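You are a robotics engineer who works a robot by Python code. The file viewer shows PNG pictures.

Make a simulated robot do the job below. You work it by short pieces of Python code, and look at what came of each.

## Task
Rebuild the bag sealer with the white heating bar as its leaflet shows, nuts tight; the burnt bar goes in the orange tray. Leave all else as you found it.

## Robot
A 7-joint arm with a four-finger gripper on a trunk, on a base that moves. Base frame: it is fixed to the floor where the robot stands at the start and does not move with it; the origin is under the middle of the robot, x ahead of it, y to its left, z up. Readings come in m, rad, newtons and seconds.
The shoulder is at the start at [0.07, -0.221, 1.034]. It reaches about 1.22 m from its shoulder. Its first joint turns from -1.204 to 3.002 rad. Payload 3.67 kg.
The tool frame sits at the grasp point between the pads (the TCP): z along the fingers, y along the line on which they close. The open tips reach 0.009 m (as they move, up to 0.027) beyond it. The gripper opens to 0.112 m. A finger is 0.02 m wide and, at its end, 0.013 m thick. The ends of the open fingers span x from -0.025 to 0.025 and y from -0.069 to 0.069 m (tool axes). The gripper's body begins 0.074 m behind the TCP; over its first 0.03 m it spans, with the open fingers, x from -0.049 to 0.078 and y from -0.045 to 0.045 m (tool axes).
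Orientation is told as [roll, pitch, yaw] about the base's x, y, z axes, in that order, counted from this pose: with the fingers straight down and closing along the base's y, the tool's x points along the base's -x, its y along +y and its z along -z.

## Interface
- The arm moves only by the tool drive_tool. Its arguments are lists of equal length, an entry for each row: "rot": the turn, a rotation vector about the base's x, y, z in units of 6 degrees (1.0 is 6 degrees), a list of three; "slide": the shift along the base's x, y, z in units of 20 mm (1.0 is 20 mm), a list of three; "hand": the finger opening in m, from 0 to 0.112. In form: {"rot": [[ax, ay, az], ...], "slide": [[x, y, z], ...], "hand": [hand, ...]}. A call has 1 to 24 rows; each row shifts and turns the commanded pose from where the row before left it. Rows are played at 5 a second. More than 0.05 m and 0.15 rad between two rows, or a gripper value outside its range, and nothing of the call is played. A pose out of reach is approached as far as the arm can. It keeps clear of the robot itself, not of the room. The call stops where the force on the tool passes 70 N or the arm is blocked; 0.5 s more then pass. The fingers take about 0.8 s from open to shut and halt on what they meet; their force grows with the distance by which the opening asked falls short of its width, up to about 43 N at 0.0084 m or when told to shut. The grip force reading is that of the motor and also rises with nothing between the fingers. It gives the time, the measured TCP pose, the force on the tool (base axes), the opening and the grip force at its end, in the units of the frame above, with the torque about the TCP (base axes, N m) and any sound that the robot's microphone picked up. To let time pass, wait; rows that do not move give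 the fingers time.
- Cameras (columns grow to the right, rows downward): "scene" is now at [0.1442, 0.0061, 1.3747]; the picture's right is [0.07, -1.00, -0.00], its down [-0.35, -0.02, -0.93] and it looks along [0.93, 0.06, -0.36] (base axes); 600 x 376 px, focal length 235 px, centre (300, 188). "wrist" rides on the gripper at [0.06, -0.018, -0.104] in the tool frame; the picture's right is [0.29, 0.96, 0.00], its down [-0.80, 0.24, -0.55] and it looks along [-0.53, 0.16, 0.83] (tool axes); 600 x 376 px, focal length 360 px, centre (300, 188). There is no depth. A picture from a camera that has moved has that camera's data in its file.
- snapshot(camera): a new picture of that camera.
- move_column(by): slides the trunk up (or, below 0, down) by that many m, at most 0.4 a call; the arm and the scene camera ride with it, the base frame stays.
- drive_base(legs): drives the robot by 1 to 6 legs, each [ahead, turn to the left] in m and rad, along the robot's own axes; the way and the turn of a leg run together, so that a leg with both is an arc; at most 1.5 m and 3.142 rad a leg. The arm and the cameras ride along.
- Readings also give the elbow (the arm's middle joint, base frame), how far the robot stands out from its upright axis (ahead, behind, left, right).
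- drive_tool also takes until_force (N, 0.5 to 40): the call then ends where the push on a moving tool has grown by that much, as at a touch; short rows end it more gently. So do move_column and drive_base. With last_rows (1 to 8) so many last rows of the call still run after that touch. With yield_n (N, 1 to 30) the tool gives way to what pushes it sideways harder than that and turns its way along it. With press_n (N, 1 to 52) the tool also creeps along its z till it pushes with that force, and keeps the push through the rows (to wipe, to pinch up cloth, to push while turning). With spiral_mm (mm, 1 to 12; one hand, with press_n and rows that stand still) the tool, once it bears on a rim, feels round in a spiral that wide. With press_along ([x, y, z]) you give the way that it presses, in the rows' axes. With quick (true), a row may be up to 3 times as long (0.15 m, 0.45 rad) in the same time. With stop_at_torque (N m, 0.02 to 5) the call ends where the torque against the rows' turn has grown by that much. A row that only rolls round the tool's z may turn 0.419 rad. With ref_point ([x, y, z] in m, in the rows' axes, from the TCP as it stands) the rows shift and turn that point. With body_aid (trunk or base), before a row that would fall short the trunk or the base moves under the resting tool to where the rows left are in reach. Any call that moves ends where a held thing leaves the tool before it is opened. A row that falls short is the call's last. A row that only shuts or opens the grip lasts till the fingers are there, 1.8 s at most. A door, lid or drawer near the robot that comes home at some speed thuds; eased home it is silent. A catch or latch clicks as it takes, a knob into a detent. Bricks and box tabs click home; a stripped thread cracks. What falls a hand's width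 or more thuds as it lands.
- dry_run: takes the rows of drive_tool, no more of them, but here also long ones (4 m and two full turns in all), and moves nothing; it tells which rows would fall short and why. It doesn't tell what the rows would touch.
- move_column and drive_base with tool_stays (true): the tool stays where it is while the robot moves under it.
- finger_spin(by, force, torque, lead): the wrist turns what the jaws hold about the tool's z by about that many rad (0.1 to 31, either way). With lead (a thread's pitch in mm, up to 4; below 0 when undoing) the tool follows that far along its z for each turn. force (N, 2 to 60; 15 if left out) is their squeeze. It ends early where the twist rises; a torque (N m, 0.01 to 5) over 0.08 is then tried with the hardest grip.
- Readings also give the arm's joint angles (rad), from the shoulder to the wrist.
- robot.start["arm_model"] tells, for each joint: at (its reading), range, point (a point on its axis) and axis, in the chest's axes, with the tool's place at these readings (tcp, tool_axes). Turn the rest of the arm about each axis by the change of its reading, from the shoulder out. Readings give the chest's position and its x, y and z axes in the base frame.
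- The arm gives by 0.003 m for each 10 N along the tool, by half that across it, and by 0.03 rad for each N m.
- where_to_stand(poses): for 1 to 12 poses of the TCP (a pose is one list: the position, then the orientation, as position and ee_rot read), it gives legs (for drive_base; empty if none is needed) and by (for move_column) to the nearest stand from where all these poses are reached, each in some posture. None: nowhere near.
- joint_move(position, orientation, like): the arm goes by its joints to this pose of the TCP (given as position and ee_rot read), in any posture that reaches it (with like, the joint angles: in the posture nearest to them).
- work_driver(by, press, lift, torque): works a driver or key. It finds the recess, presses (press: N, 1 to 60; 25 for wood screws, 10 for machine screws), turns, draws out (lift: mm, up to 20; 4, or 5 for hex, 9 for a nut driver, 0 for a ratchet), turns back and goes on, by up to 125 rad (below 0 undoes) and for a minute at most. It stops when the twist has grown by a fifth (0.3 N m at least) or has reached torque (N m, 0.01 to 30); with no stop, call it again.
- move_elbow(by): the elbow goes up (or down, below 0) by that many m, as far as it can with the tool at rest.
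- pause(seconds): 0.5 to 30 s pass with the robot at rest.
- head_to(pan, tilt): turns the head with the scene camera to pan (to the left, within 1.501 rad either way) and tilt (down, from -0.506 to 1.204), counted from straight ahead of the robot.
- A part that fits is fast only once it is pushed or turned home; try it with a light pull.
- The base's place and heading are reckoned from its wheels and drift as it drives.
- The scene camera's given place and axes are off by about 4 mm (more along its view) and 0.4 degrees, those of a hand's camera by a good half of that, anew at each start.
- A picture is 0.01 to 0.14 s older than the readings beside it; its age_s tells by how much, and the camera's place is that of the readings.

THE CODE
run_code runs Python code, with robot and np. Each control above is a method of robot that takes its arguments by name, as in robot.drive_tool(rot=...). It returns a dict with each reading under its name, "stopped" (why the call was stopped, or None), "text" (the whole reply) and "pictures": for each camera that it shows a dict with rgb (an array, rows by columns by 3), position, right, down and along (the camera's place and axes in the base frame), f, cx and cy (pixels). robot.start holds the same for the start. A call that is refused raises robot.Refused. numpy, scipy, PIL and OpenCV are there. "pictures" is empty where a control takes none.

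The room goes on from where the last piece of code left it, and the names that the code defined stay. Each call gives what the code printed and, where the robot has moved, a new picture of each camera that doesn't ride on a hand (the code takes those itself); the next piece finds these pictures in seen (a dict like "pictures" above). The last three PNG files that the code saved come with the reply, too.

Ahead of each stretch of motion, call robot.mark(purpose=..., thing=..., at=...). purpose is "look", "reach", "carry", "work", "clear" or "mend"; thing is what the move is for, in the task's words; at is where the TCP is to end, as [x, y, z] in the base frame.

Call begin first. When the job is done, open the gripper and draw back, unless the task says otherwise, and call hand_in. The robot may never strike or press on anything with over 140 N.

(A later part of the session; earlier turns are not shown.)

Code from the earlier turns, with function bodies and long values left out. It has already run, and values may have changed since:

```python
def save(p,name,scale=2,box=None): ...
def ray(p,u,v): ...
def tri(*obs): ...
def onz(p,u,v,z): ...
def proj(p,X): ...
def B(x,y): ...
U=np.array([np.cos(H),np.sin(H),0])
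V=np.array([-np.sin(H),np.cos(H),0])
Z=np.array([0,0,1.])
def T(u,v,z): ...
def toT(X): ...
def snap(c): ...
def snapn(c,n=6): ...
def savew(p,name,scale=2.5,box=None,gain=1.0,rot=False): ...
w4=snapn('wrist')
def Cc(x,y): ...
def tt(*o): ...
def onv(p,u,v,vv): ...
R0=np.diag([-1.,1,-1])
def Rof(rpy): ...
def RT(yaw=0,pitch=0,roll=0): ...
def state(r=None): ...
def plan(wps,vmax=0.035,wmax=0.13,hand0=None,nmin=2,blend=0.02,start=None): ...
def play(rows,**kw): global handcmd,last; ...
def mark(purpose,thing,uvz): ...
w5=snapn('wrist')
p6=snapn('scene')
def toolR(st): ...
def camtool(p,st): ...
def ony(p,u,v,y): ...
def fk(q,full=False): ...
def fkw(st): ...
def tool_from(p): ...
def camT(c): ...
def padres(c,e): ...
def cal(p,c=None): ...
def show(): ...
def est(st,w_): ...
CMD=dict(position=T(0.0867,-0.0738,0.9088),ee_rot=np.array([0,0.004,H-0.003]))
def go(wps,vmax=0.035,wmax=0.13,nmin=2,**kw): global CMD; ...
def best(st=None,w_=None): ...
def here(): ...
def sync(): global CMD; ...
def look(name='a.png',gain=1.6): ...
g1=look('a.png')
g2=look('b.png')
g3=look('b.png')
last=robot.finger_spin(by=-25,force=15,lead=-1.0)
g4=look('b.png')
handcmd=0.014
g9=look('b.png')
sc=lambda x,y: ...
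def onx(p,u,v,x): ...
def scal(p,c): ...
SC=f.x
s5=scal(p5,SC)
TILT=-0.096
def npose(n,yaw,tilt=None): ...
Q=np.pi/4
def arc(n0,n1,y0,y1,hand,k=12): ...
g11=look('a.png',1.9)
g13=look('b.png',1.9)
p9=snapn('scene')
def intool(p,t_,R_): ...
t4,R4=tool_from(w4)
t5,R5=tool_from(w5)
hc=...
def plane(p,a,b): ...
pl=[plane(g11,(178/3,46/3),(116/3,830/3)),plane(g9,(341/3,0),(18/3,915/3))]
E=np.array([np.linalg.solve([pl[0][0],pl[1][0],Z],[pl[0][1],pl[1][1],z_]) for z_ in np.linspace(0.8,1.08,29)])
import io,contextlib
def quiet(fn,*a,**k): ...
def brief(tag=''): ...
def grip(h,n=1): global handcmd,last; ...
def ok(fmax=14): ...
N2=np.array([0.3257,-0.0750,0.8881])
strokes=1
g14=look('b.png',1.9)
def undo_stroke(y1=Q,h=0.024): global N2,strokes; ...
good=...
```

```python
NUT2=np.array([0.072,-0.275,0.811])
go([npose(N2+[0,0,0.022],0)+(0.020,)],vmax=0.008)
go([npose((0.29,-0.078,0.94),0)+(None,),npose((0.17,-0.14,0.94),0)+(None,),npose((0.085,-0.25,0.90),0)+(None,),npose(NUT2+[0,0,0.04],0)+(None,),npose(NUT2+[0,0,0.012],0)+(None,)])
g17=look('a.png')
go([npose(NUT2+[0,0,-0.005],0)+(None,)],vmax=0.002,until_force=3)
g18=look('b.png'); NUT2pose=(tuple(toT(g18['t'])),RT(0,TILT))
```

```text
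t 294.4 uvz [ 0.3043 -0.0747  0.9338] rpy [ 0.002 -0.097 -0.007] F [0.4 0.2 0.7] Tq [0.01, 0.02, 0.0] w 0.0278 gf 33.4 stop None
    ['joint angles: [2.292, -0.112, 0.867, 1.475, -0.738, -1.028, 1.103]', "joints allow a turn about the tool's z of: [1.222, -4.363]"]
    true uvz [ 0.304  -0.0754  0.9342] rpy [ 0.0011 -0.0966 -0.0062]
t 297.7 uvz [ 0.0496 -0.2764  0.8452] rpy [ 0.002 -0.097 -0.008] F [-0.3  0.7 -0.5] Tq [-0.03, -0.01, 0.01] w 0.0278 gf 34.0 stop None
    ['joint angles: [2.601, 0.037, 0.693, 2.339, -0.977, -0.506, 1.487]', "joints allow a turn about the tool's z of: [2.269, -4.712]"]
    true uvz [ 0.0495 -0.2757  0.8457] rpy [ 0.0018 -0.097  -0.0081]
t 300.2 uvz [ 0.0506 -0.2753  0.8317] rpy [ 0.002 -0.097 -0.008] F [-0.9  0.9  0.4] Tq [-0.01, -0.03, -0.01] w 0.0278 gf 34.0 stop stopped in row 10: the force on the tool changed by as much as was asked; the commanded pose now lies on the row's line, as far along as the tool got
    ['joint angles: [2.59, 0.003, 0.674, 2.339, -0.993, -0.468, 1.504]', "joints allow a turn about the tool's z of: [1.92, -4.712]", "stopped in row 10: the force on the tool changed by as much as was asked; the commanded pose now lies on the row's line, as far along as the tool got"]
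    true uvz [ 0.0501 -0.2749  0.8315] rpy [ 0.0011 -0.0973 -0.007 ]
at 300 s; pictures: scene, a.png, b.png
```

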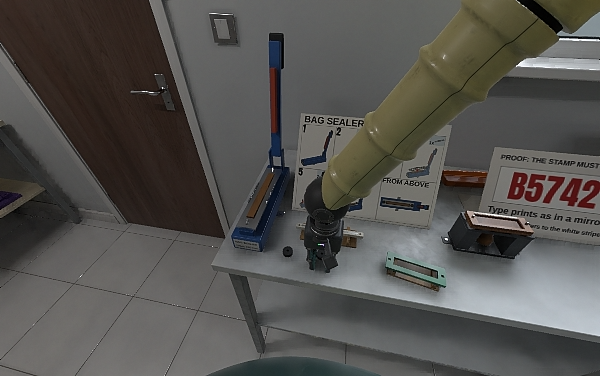

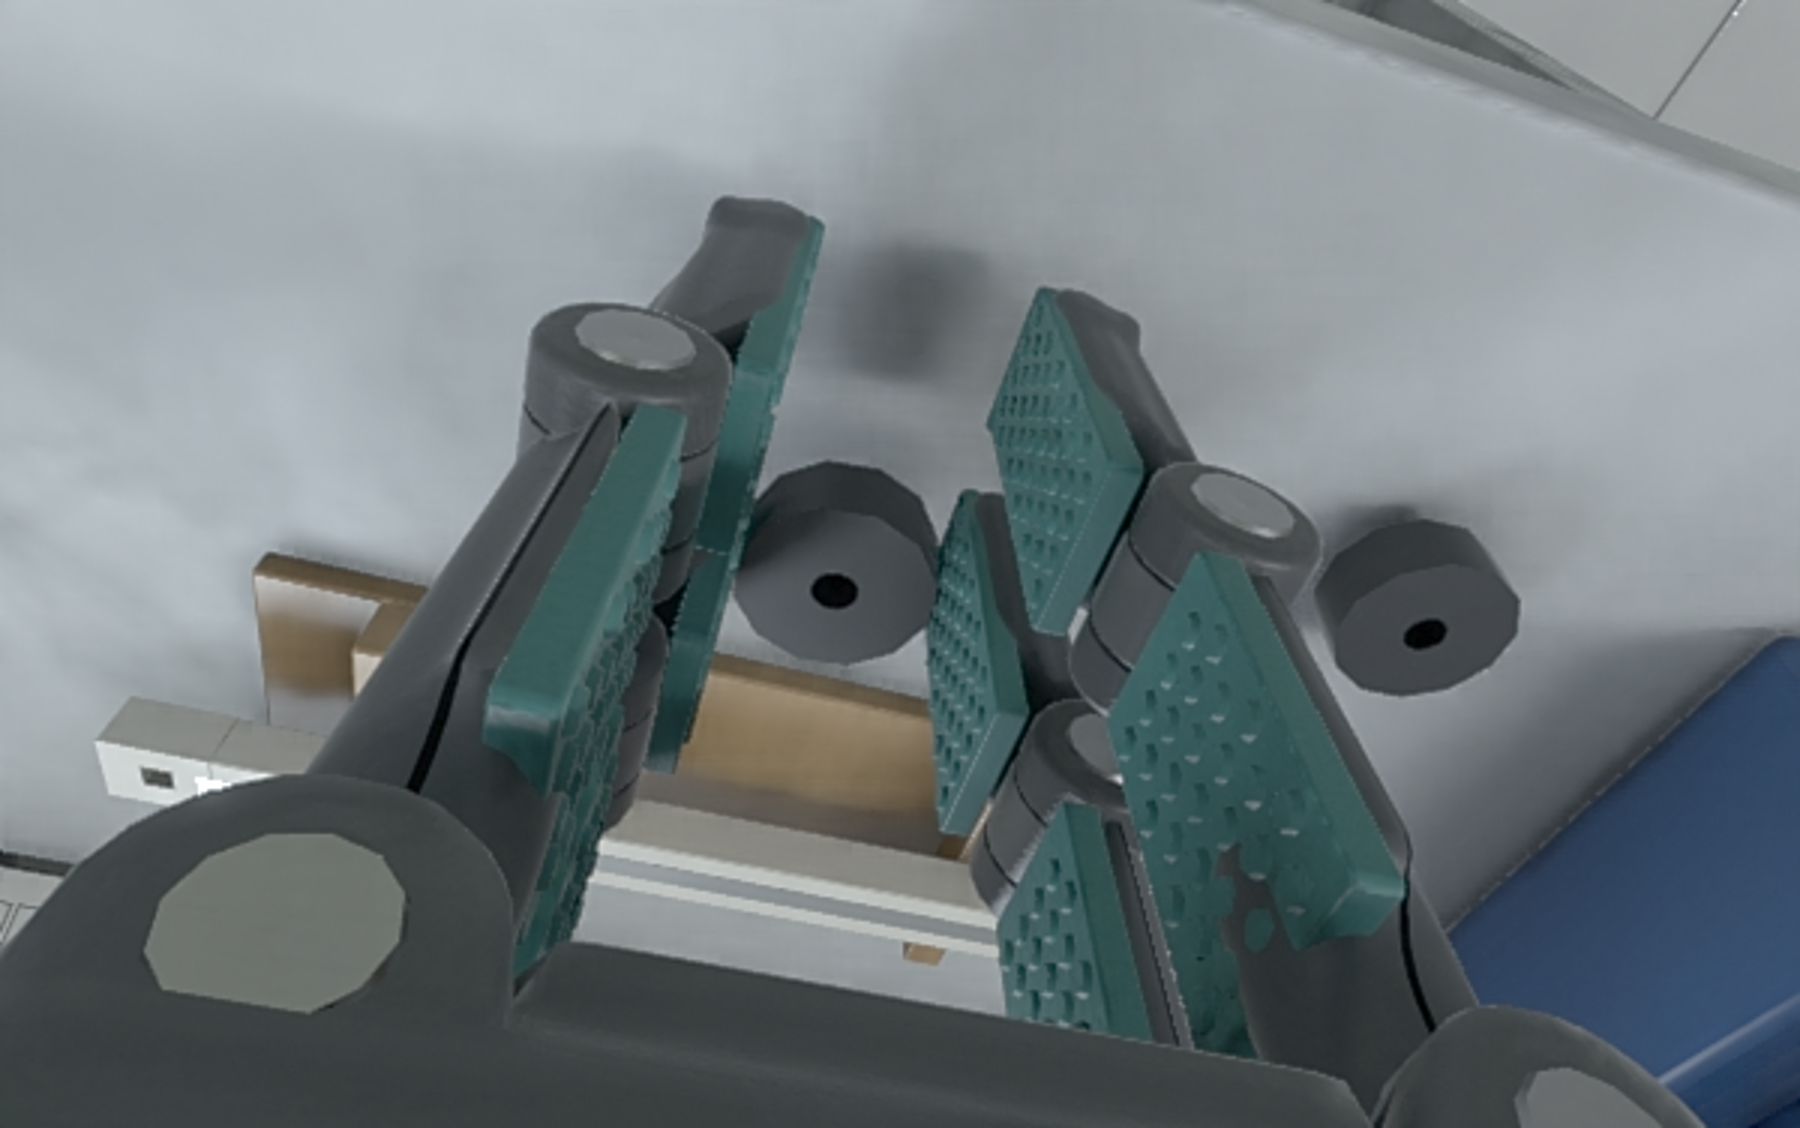

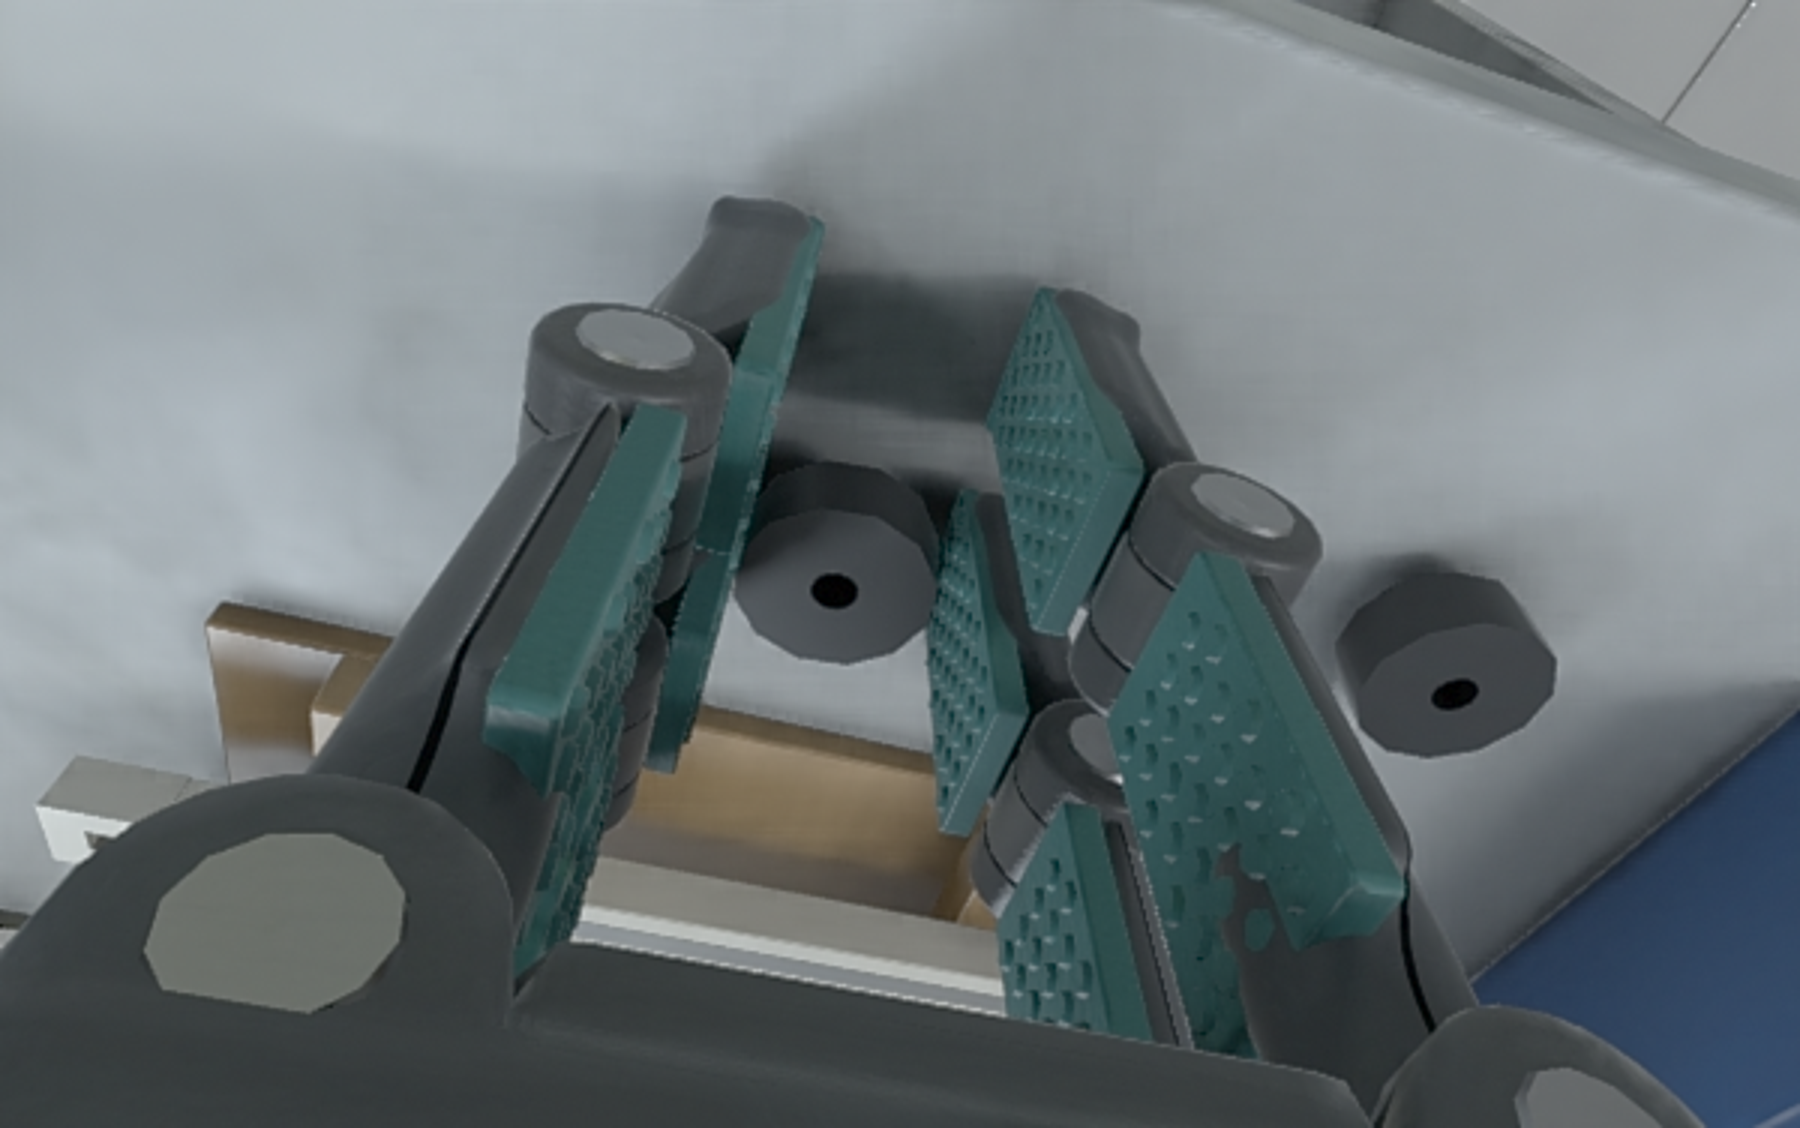

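```python
mark('clear','rear nut',(0.055,-0.27,0.88))
grip(0.04)
g19=look(None)
go([((0.052,-0.275,0.87),RT(0,TILT),0.045)])
mark('reach','clamp frame',(0.2053,-0.0751,0.8995))
go([((0.07,-0.21,0.95),RT(0,-0.03),0.06),((0.11,-0.10,0.98),RT(-0.003),0.07)])
g20=look('a.png')
go([((0.2053,-0.0751,0.93),RT(-0.003),0.07)])
g21=look('b.png')
```

```text
t 301.8 uvz [ 0.0516 -0.2764  0.87  ] rpy [ 0.002 -0.097  0.   ] F [-1.4 -0.6 -0.5] Tq [0.01, -0.05, 0.0] w 0.0436 gf 0.1 stop None
    ['joint angles: [2.627, 0.082, 0.721, 2.334, -0.927, -0.564, 1.426]', "joints allow a turn about the tool's z of: [2.443, -4.712]"]
    true uvz [ 0.0507 -0.2766  0.8708] rpy [ 0.0018 -0.0972  0.0017]
t 304.1 uvz [ 0.1096 -0.0996  0.9798] rpy [-0.001  0.     0.001] F [-0.8  0.1 -0.4] Tq [-0.02, -0.04, 0.03] w 0.0704 gf 0.0 stop None
    ['joint angles: [2.506, -0.01, 0.998, 1.873, -0.635, -0.984, 1.276]', "joints allow a turn about the tool's z of: [1.745, -4.712]"]
    true uvz [ 0.1095 -0.0996  0.9799] rpy [-0.0007  0.0006  0.0013]
t 305.9 uvz [ 0.2048 -0.0767  0.9316] rpy [-0.002  0.002  0.001] F [-0.4  0.4  0.2] Tq [0.01, -0.01, 0.03] w 0.0704 gf 0.1 stop None
    ['joint angles: [2.354, -0.08, 0.925, 1.665, -0.681, -1.007, 1.183]', "joints allow a turn about the tool's z of: [1.222, -4.538]"]
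    true uvz [ 0.2047 -0.0766  0.9309] rpy [-0.0015  0.0015  0.0017]
at 306 s; pictures: scene, a.png, b.png
```

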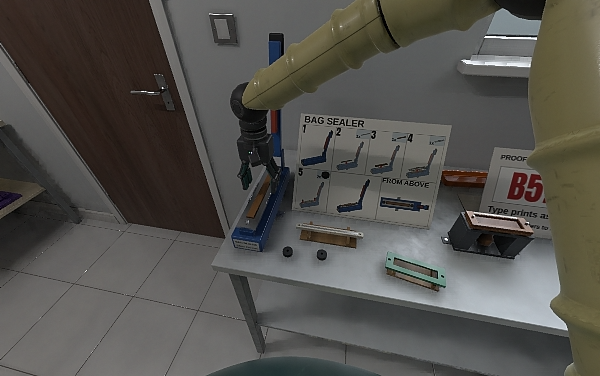

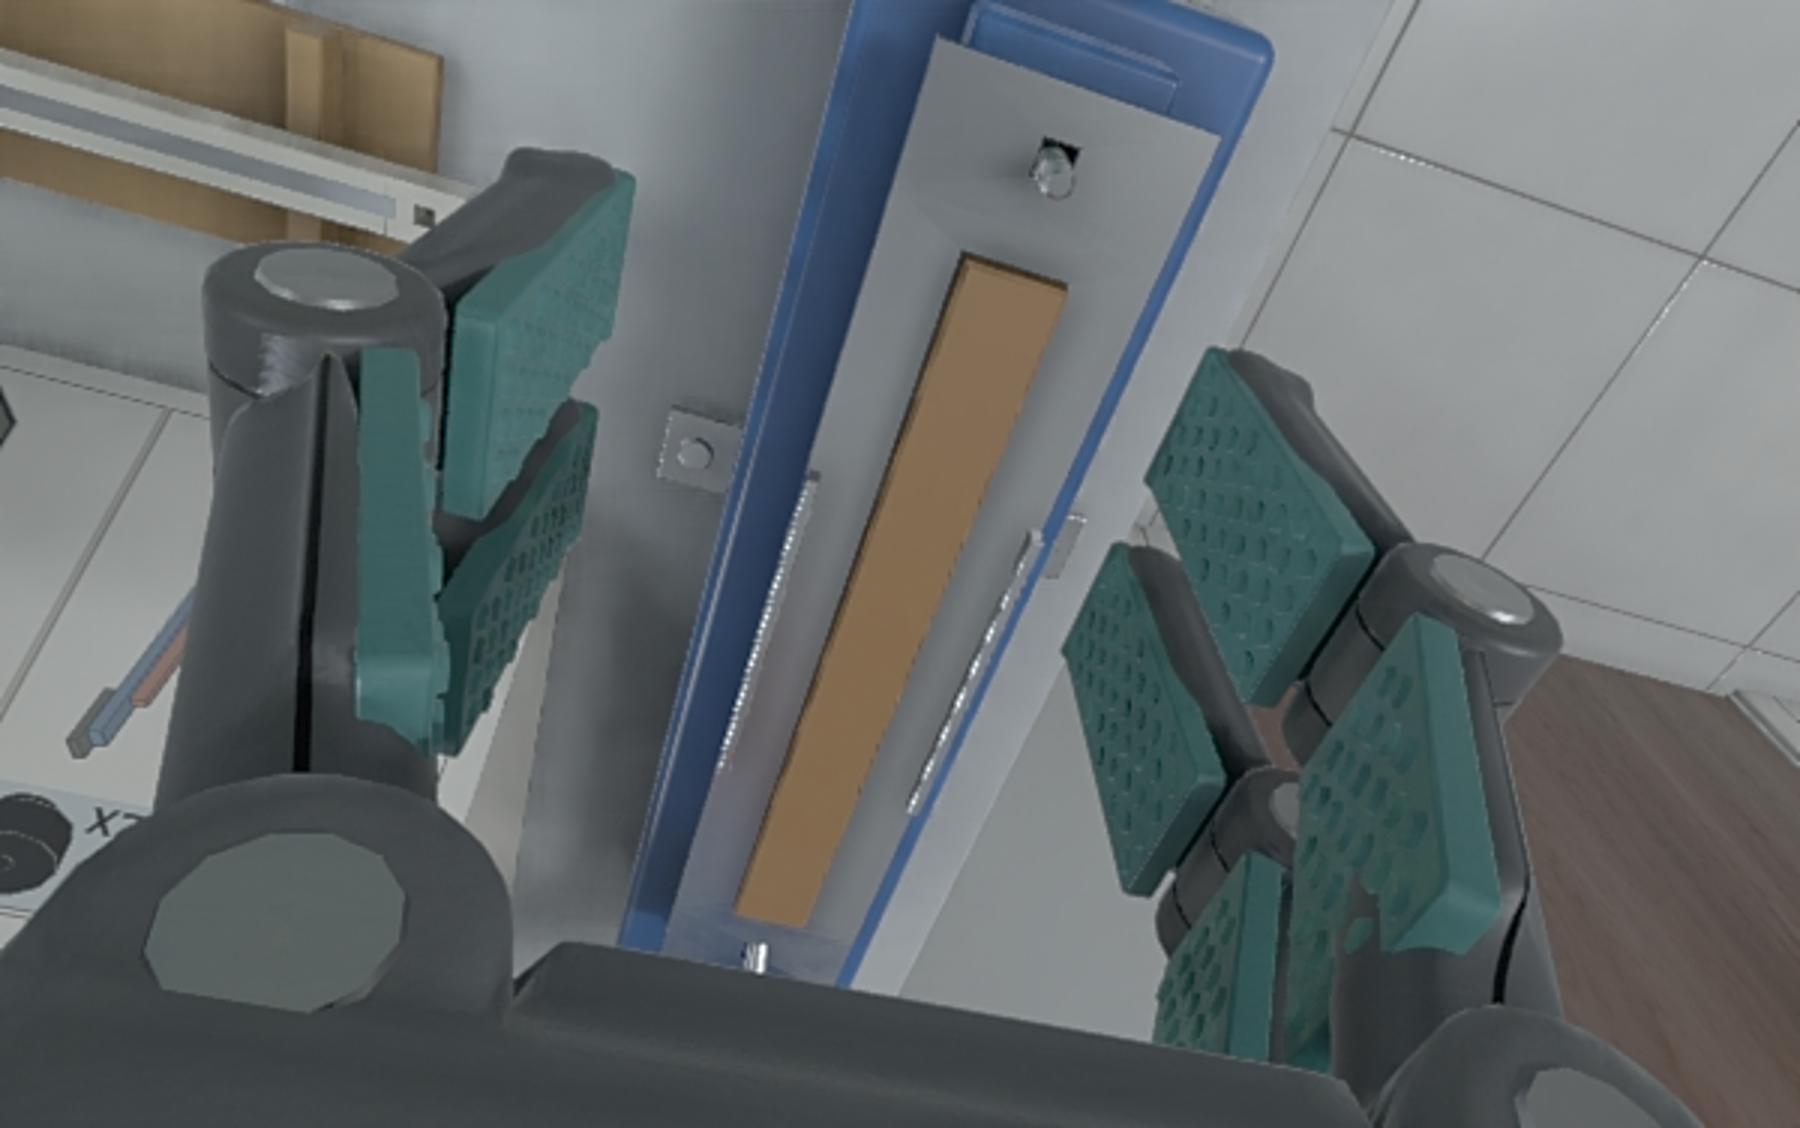

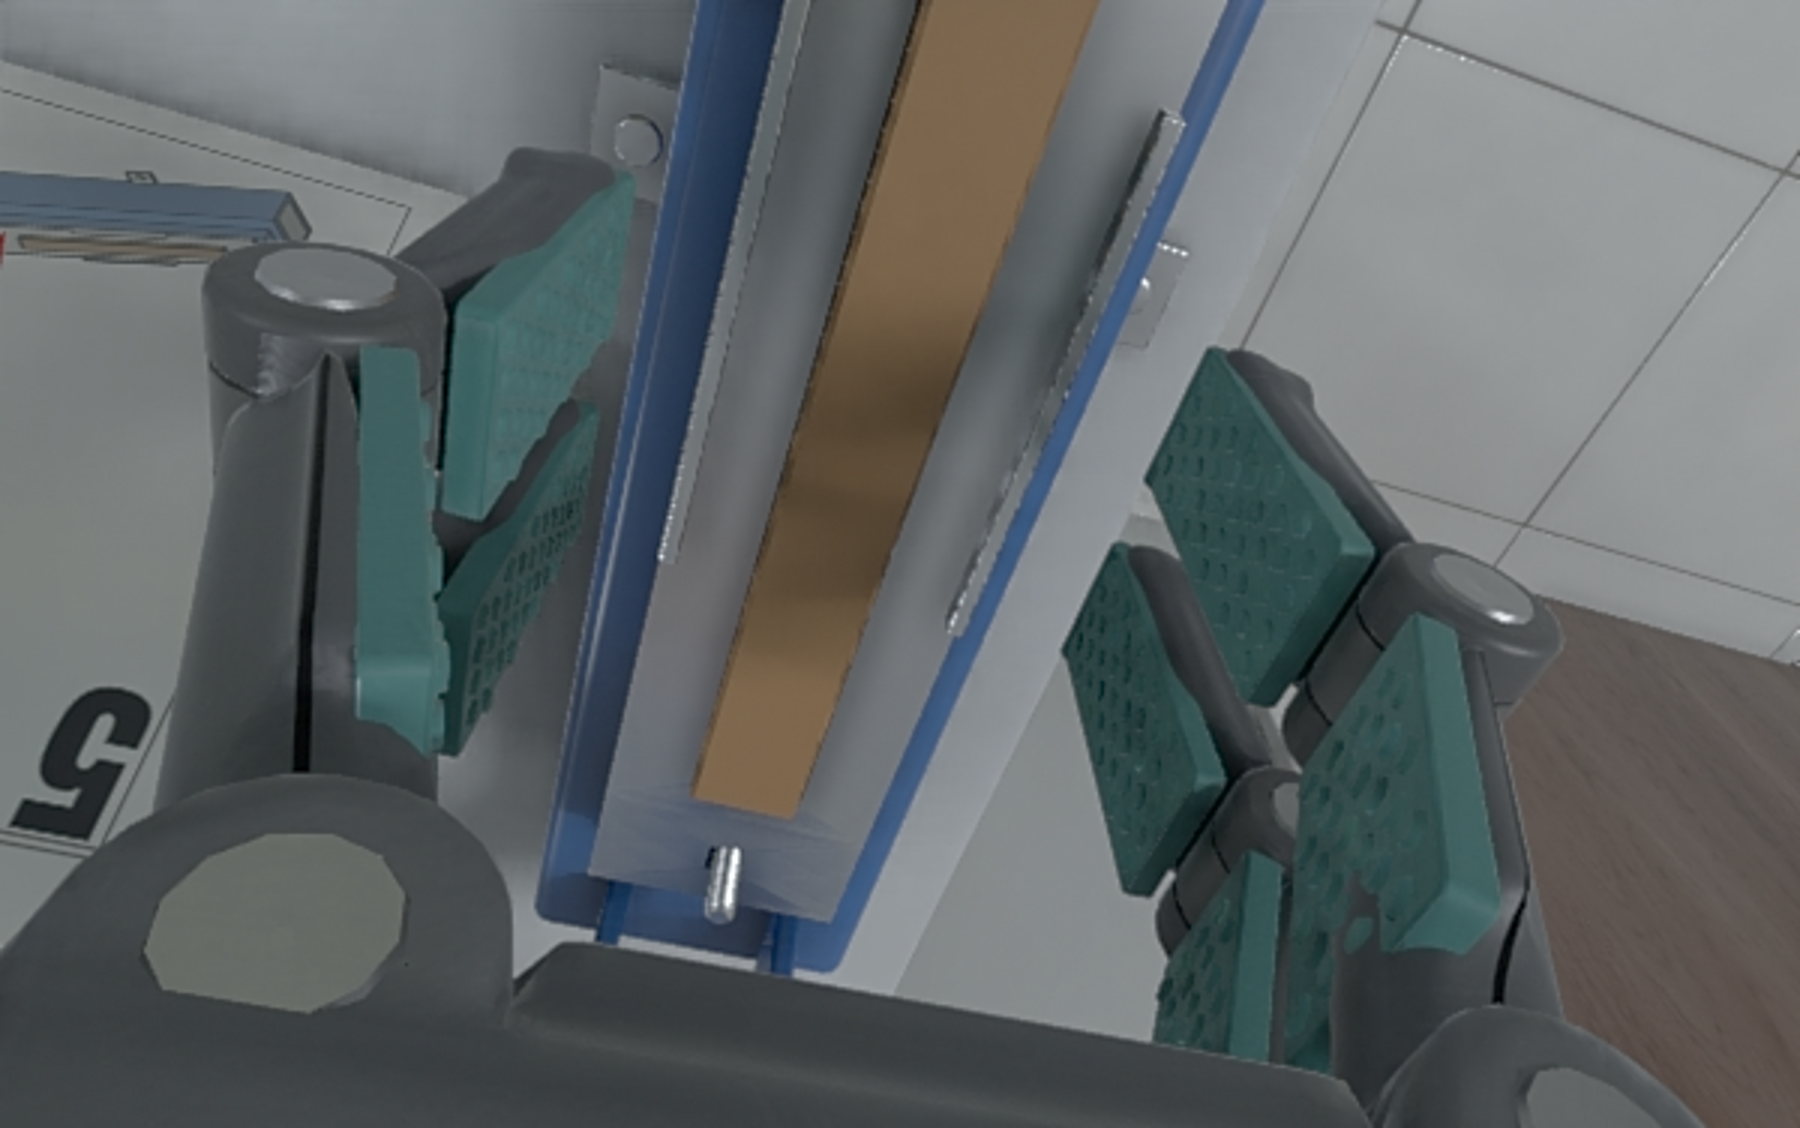

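```python
print('FL',tt((g20,1222/3,135/3),(g3,682/3,459/3)),'FR',tt((g20,937/3,40/3),(g3,1048/3,519/3)))
print('RR',tt((g21,589/3,874/3),(g9,743/3,235/3)),'RL',tt((g21,832/3,921/3),(g9,991/3,303/3)))
print('rib',tt((g21,958/3,636/3),(g11,322/3,151/3),(g14,1418/3,452/3)))
print('side',onv(g14,1000/3,229/3,-0.1028),onv(g14,995/3,217/3,-0.1028),onv(g4,1200/3,209/3,-0.0474),onv(g4,1200/3,199/3,-0.0474))
print('stud F',tt((g20,1054/3,180/3),(g2,874/3,452/3),(g1,877/3,456/3)),'stud R',tt((g21,720/3,912/3),(g9,878/3,256/3),(g11,838/3,562/3)))
print('bar holes',tt((g20,424/3,215/3),(g1,148/3,408/3),(g3,1722/3,50/3)),toT(onz(g17,157/3,777/3,.827)))
savew(g14,'a.png',10,(260,0,460,140),1.6)
```

```text
FL (array([ 0.0715, -0.0476,  0.8769]), array([0.0006, 0.0006])) FR (array([ 0.0717, -0.1019,  0.8773]), array([0.0008, 0.0008]))
RR (array([ 0.3414, -0.1029,  0.8736]), array([0.0006, 0.0006])) RL (array([ 0.3391, -0.0484,  0.8754]), array([0.0004, 0.0004]))
rib (array([ 0.245 , -0.0683,  0.9095]), array([0.0177, 0.0137, 0.008 ]))
side [ 0.2864 -0.1028  0.8766] [ 0.2869 -0.1028  0.8721] [ 0.1267 -0.0474  0.8794] [ 0.1278 -0.0474  0.8746]
stud F (array([ 0.0847, -0.0746,  0.8906]), array([0.0014, 0.0011, 0.0004])) stud R (array([ 0.3253, -0.0755,  0.8901]), array([0.0005, 0.0007, 0.0004]))
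bar holes (array([ 0.1487, -0.2014,  0.8245]), array([0.0004, 0.0004, 0.0001])) [ 0.1476 -0.3739  0.827 ]
at 306 s; pictures: a.png
```

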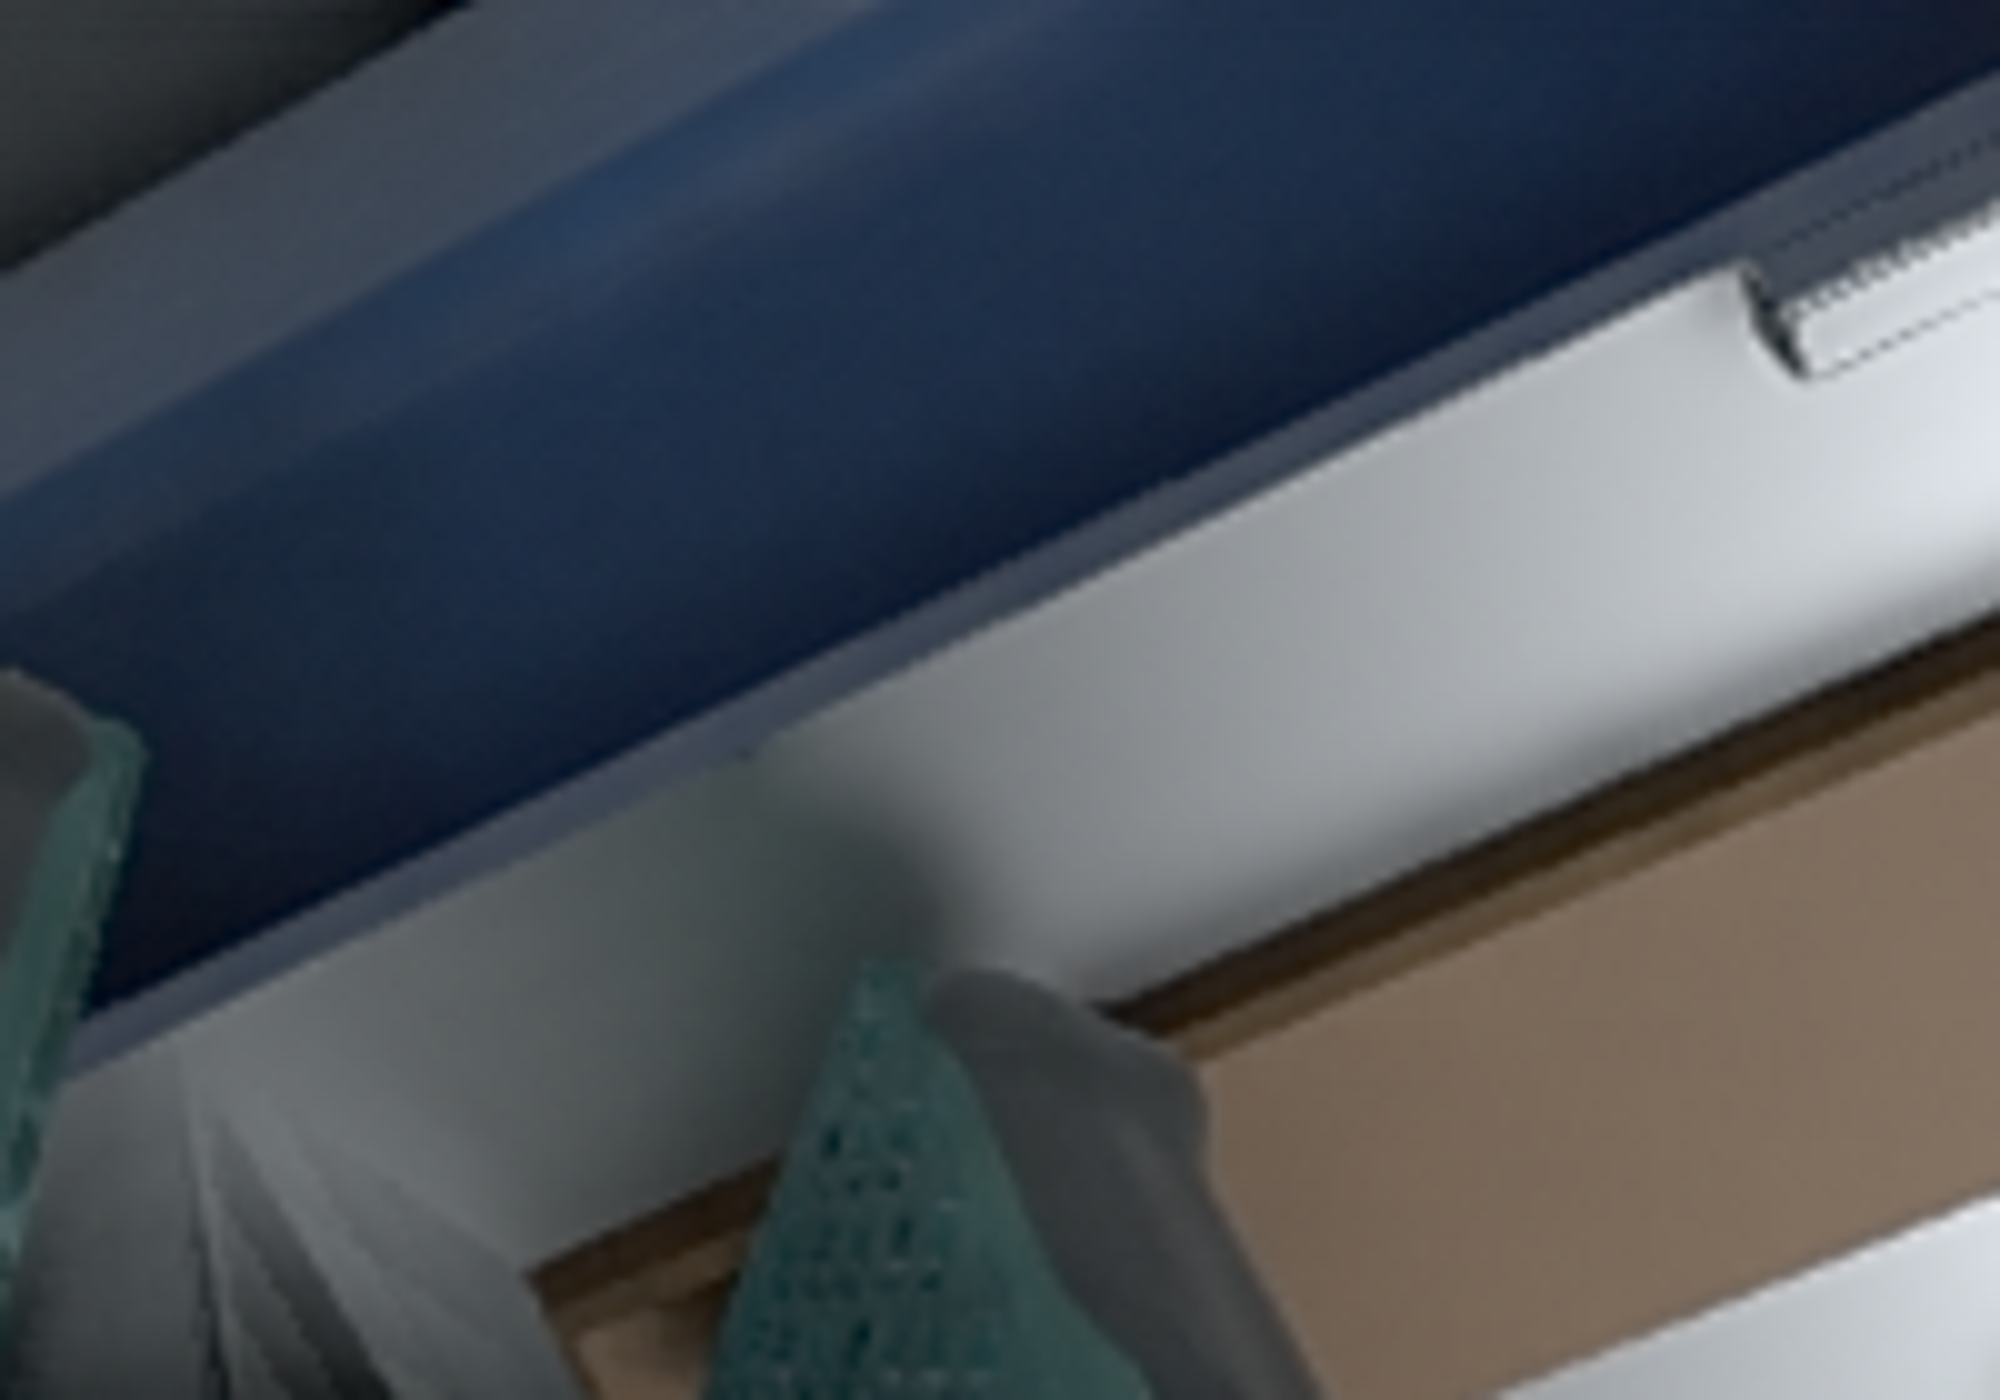

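```python
SY=-0.003; SC0=np.array([0.2053,-0.0750])
go([((*SC0,0.8987),RT(SY),0.066)],vmax=0.012)
g22=look(None)
grip(0.046);state()
g23=look('a.png')
mark('carry','clamp frame',(0.075,-0.76,0.827))
go([((*SC0,0.9187),None,None)],vmax=0.004,until_force=8)
g24=look('b.png'); p10=snapn('scene'); savew(p10,'c.png',9,(205,130,350,270),1.6)
```

```text
t 307.2 uvz [ 0.2055 -0.0763  0.8989] rpy [-0.002  0.002  0.001] F [-0.5 -0.2  0.2] Tq [-0.01, -0.01, -0.02] w 0.0673 gf 0.0 stop None
    ['joint angles: [2.33, -0.103, 0.895, 1.674, -0.691, -0.956, 1.19]', "joints allow a turn about the tool's z of: [1.047, -4.538]"]
    true uvz [ 0.2059 -0.0761  0.8989] rpy [-0.0014  0.0018  0.001 ]
t 307.8 uvz [ 0.206  -0.0754  0.8985] rpy [-0.001  0.002  0.   ] F [-1.1  0.5  0.6] Tq [0.06, 0.02, -0.13] w 0.0542 gf 32.3 stop None
    ['mean force: [-0.39, 0.34, 0.03]', 'joint angles: [2.33, -0.103, 0.895, 1.676, -0.691, -0.956, 1.192]', "joints allow a turn about the tool's z of: [1.047, -4.538]"]
t 309.7 uvz [ 0.2055 -0.0752  0.9172] rpy [-0.001  0.002  0.   ] F [-0.1 -0.6 -1.3] Tq [0.0, 0.02, 0.01] w 0.0542 gf 42.4 stop None
    ['joint angles: [2.344, -0.089, 0.915, 1.667, -0.682, -0.988, 1.185]', "joints allow a turn about the tool's z of: [1.047, -4.538]"]
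    true uvz [ 0.2055 -0.0744  0.9176] rpy [0.0002 0.0026 0.0006]
at 310 s; pictures: scene, a.png, b.png, c.png
```

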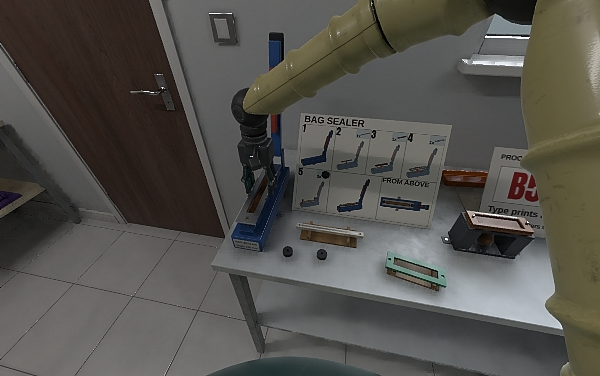

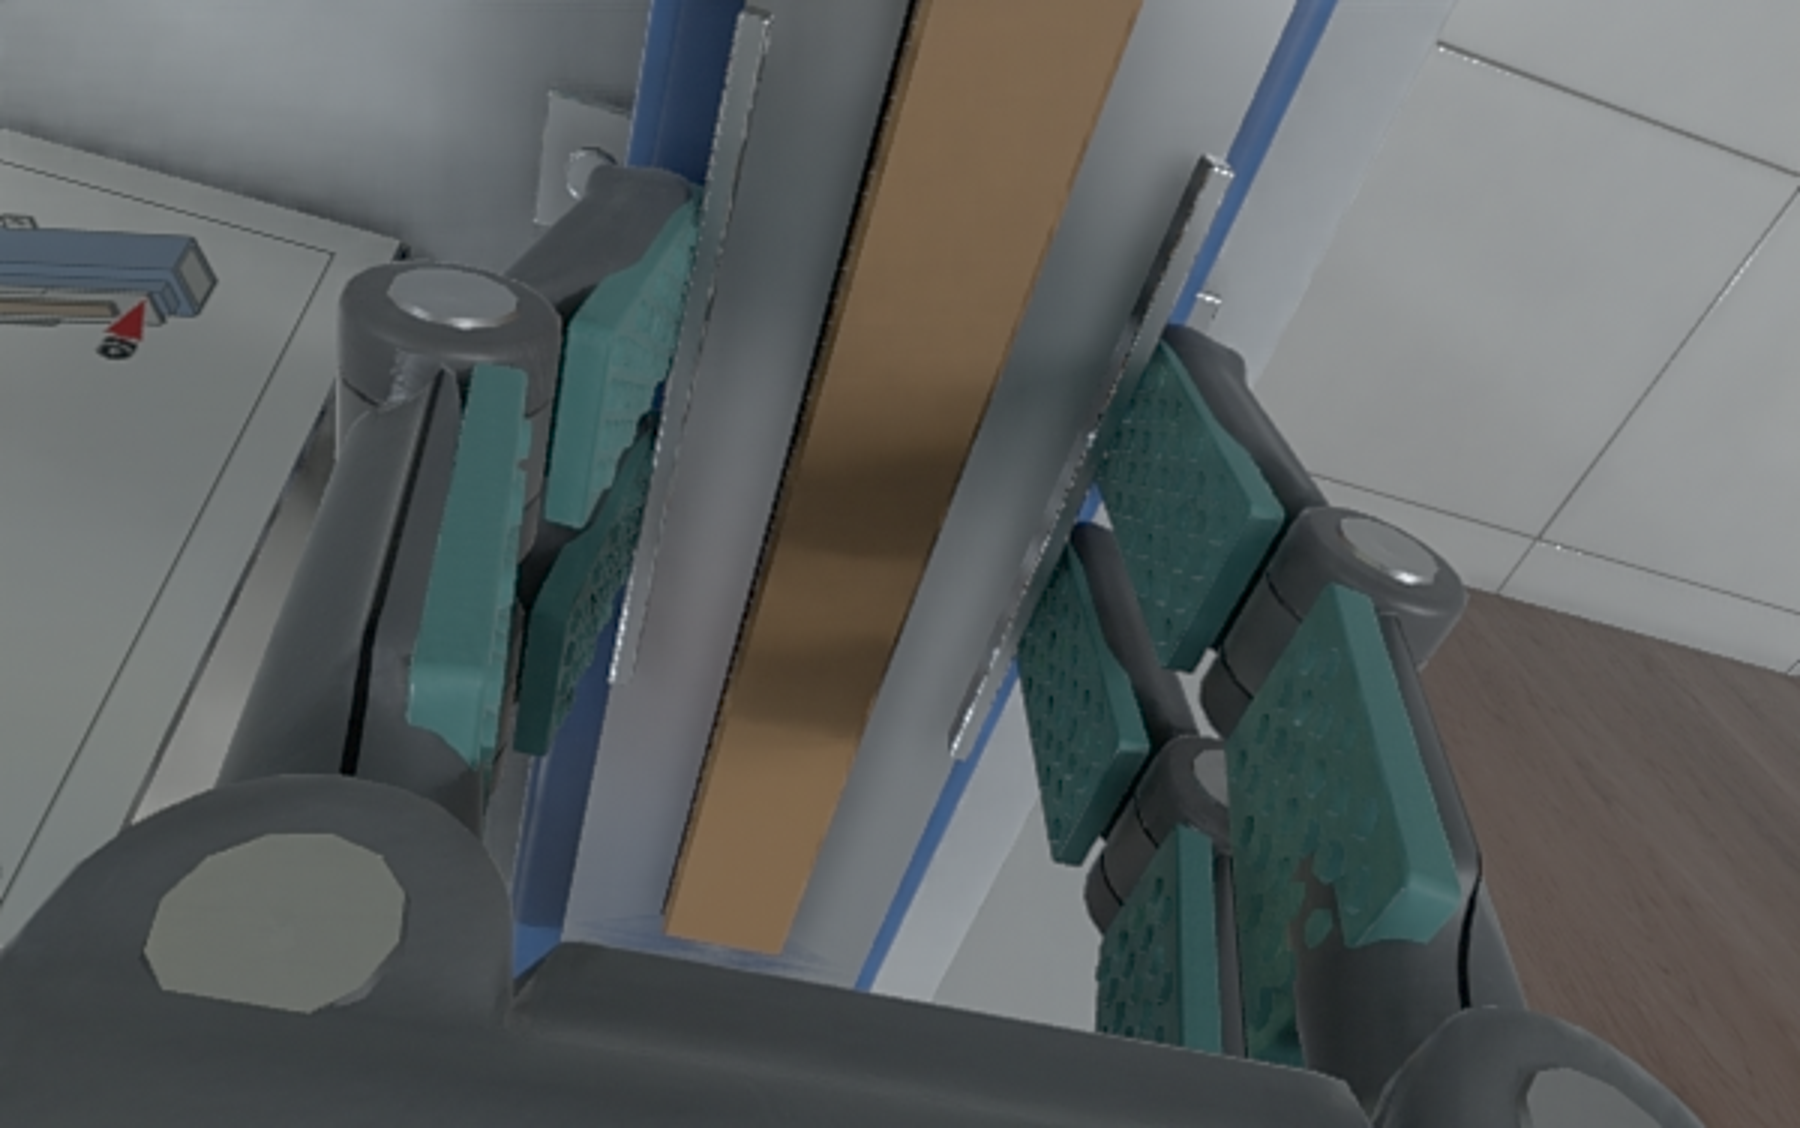

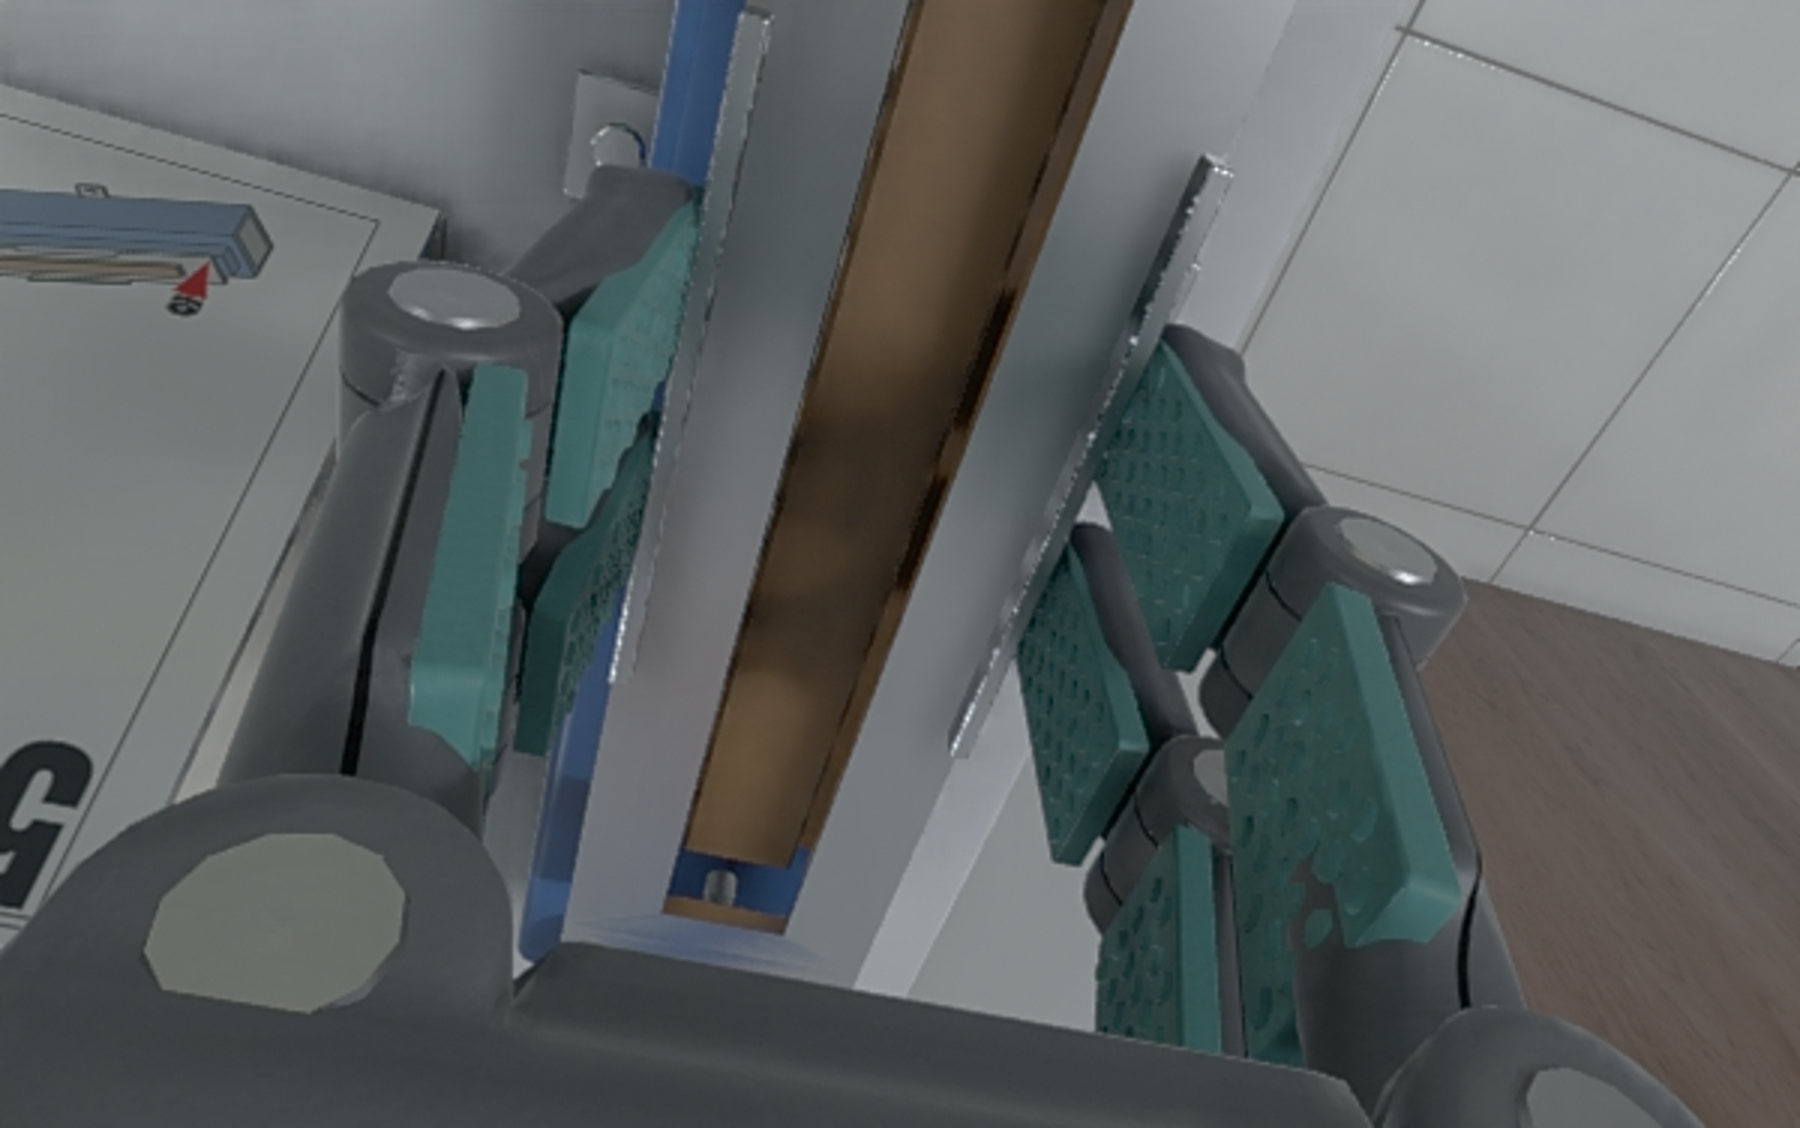

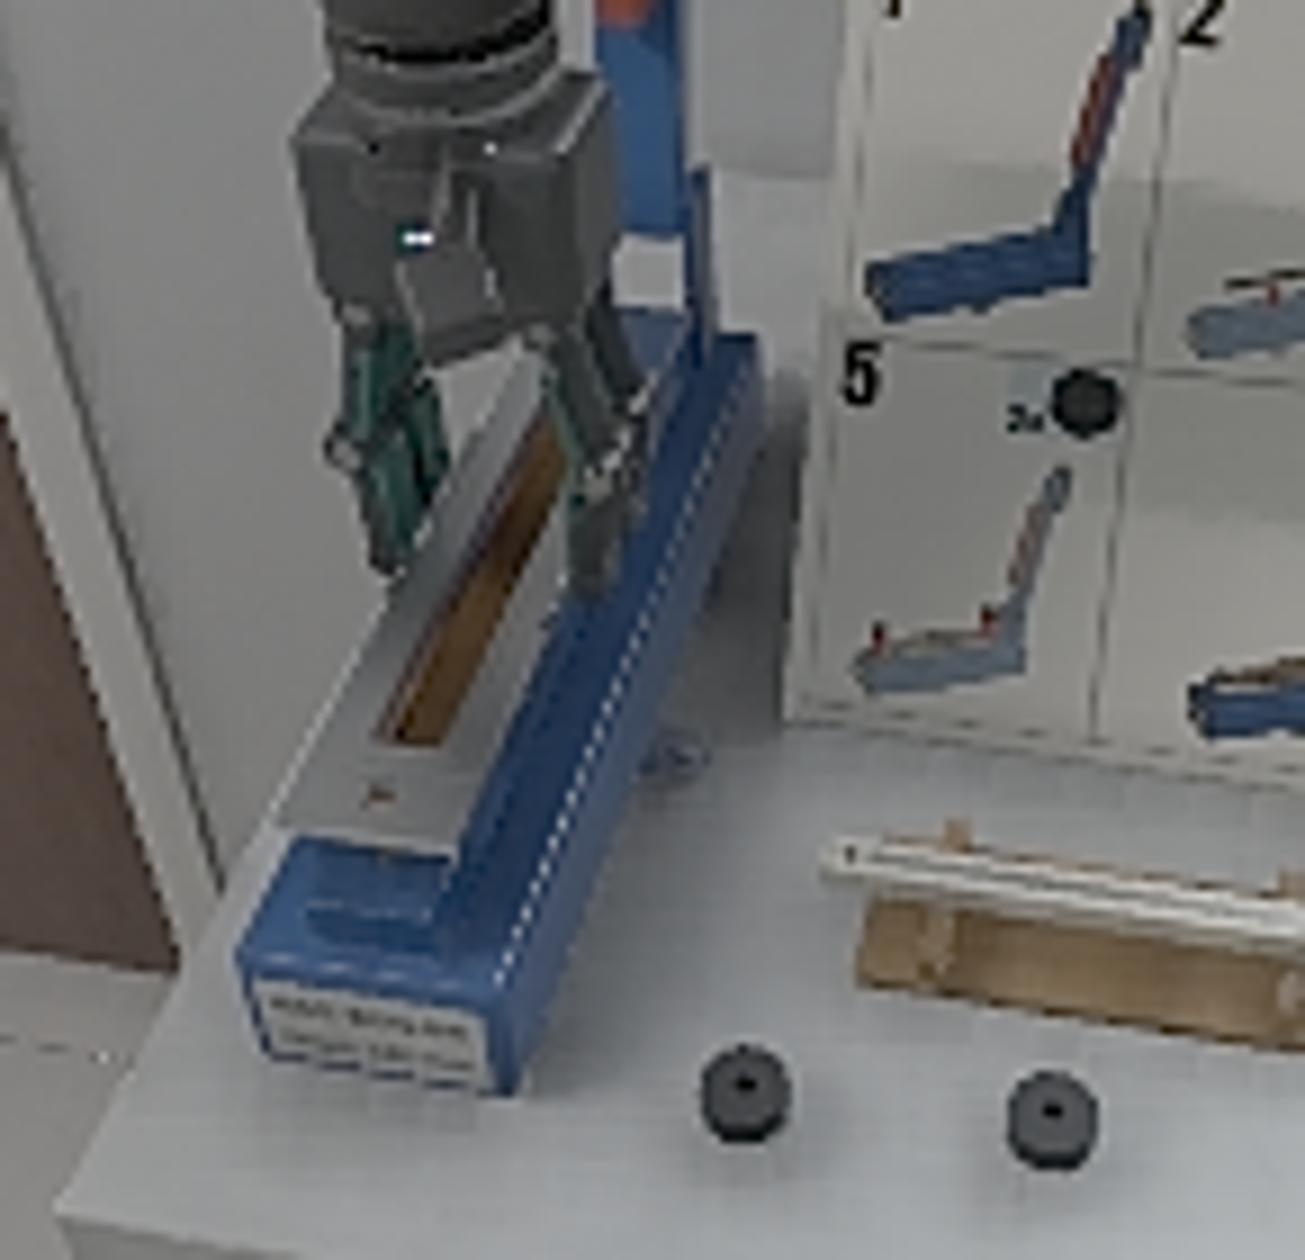

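```python
for n,a,b,z_ in[('green FR',1338,858,.83),('green BR',1340,803,.83),('green BL',1163,753,.83),('stamp FL',1360,748,.8),('stamp FR',1545,773,.8),('stamp foot',1325,725,.8),('stamp foot',1325,707,.8),('edge',1500,945,.8)]: print(n,toT(onz(s5,a/3,b/3,z_)))
FP=(0.078,-0.765)
wp=[((*SC0,0.94),RT(SY),None),((0.115,-0.12,0.955),RT(0.15),None),((0.085,-0.45,0.945),RT(1.15),None),((0.078,-0.72,0.91),RT(np.pi/2),None),((*FP,0.875),None,None),((*FP,0.84),None,None)]
rows=plan(wp,vmax=0.045,start=CMD);print(len(rows['hand']),robot.dry_run(**{k:v[:24] for k,v in rows.items()})['text'])
```

```text
green FR [ 0.0309 -0.562   0.83  ]
green BR [ 0.0803 -0.5761  0.83  ]
green BL [ 0.102  -0.4404  0.83  ]
stamp FL [ 0.1648 -0.6261  0.8   ]
stamp FR [ 0.168  -0.7788  0.8   ]
stamp foot [ 0.186  -0.6014  0.8   ]
stamp foot [ 0.2085 -0.6068  0.8   ]
edge [ 0.0018 -0.6759  0.8   ]
21 every row is in reach
at 310 s; pictures: scene
```

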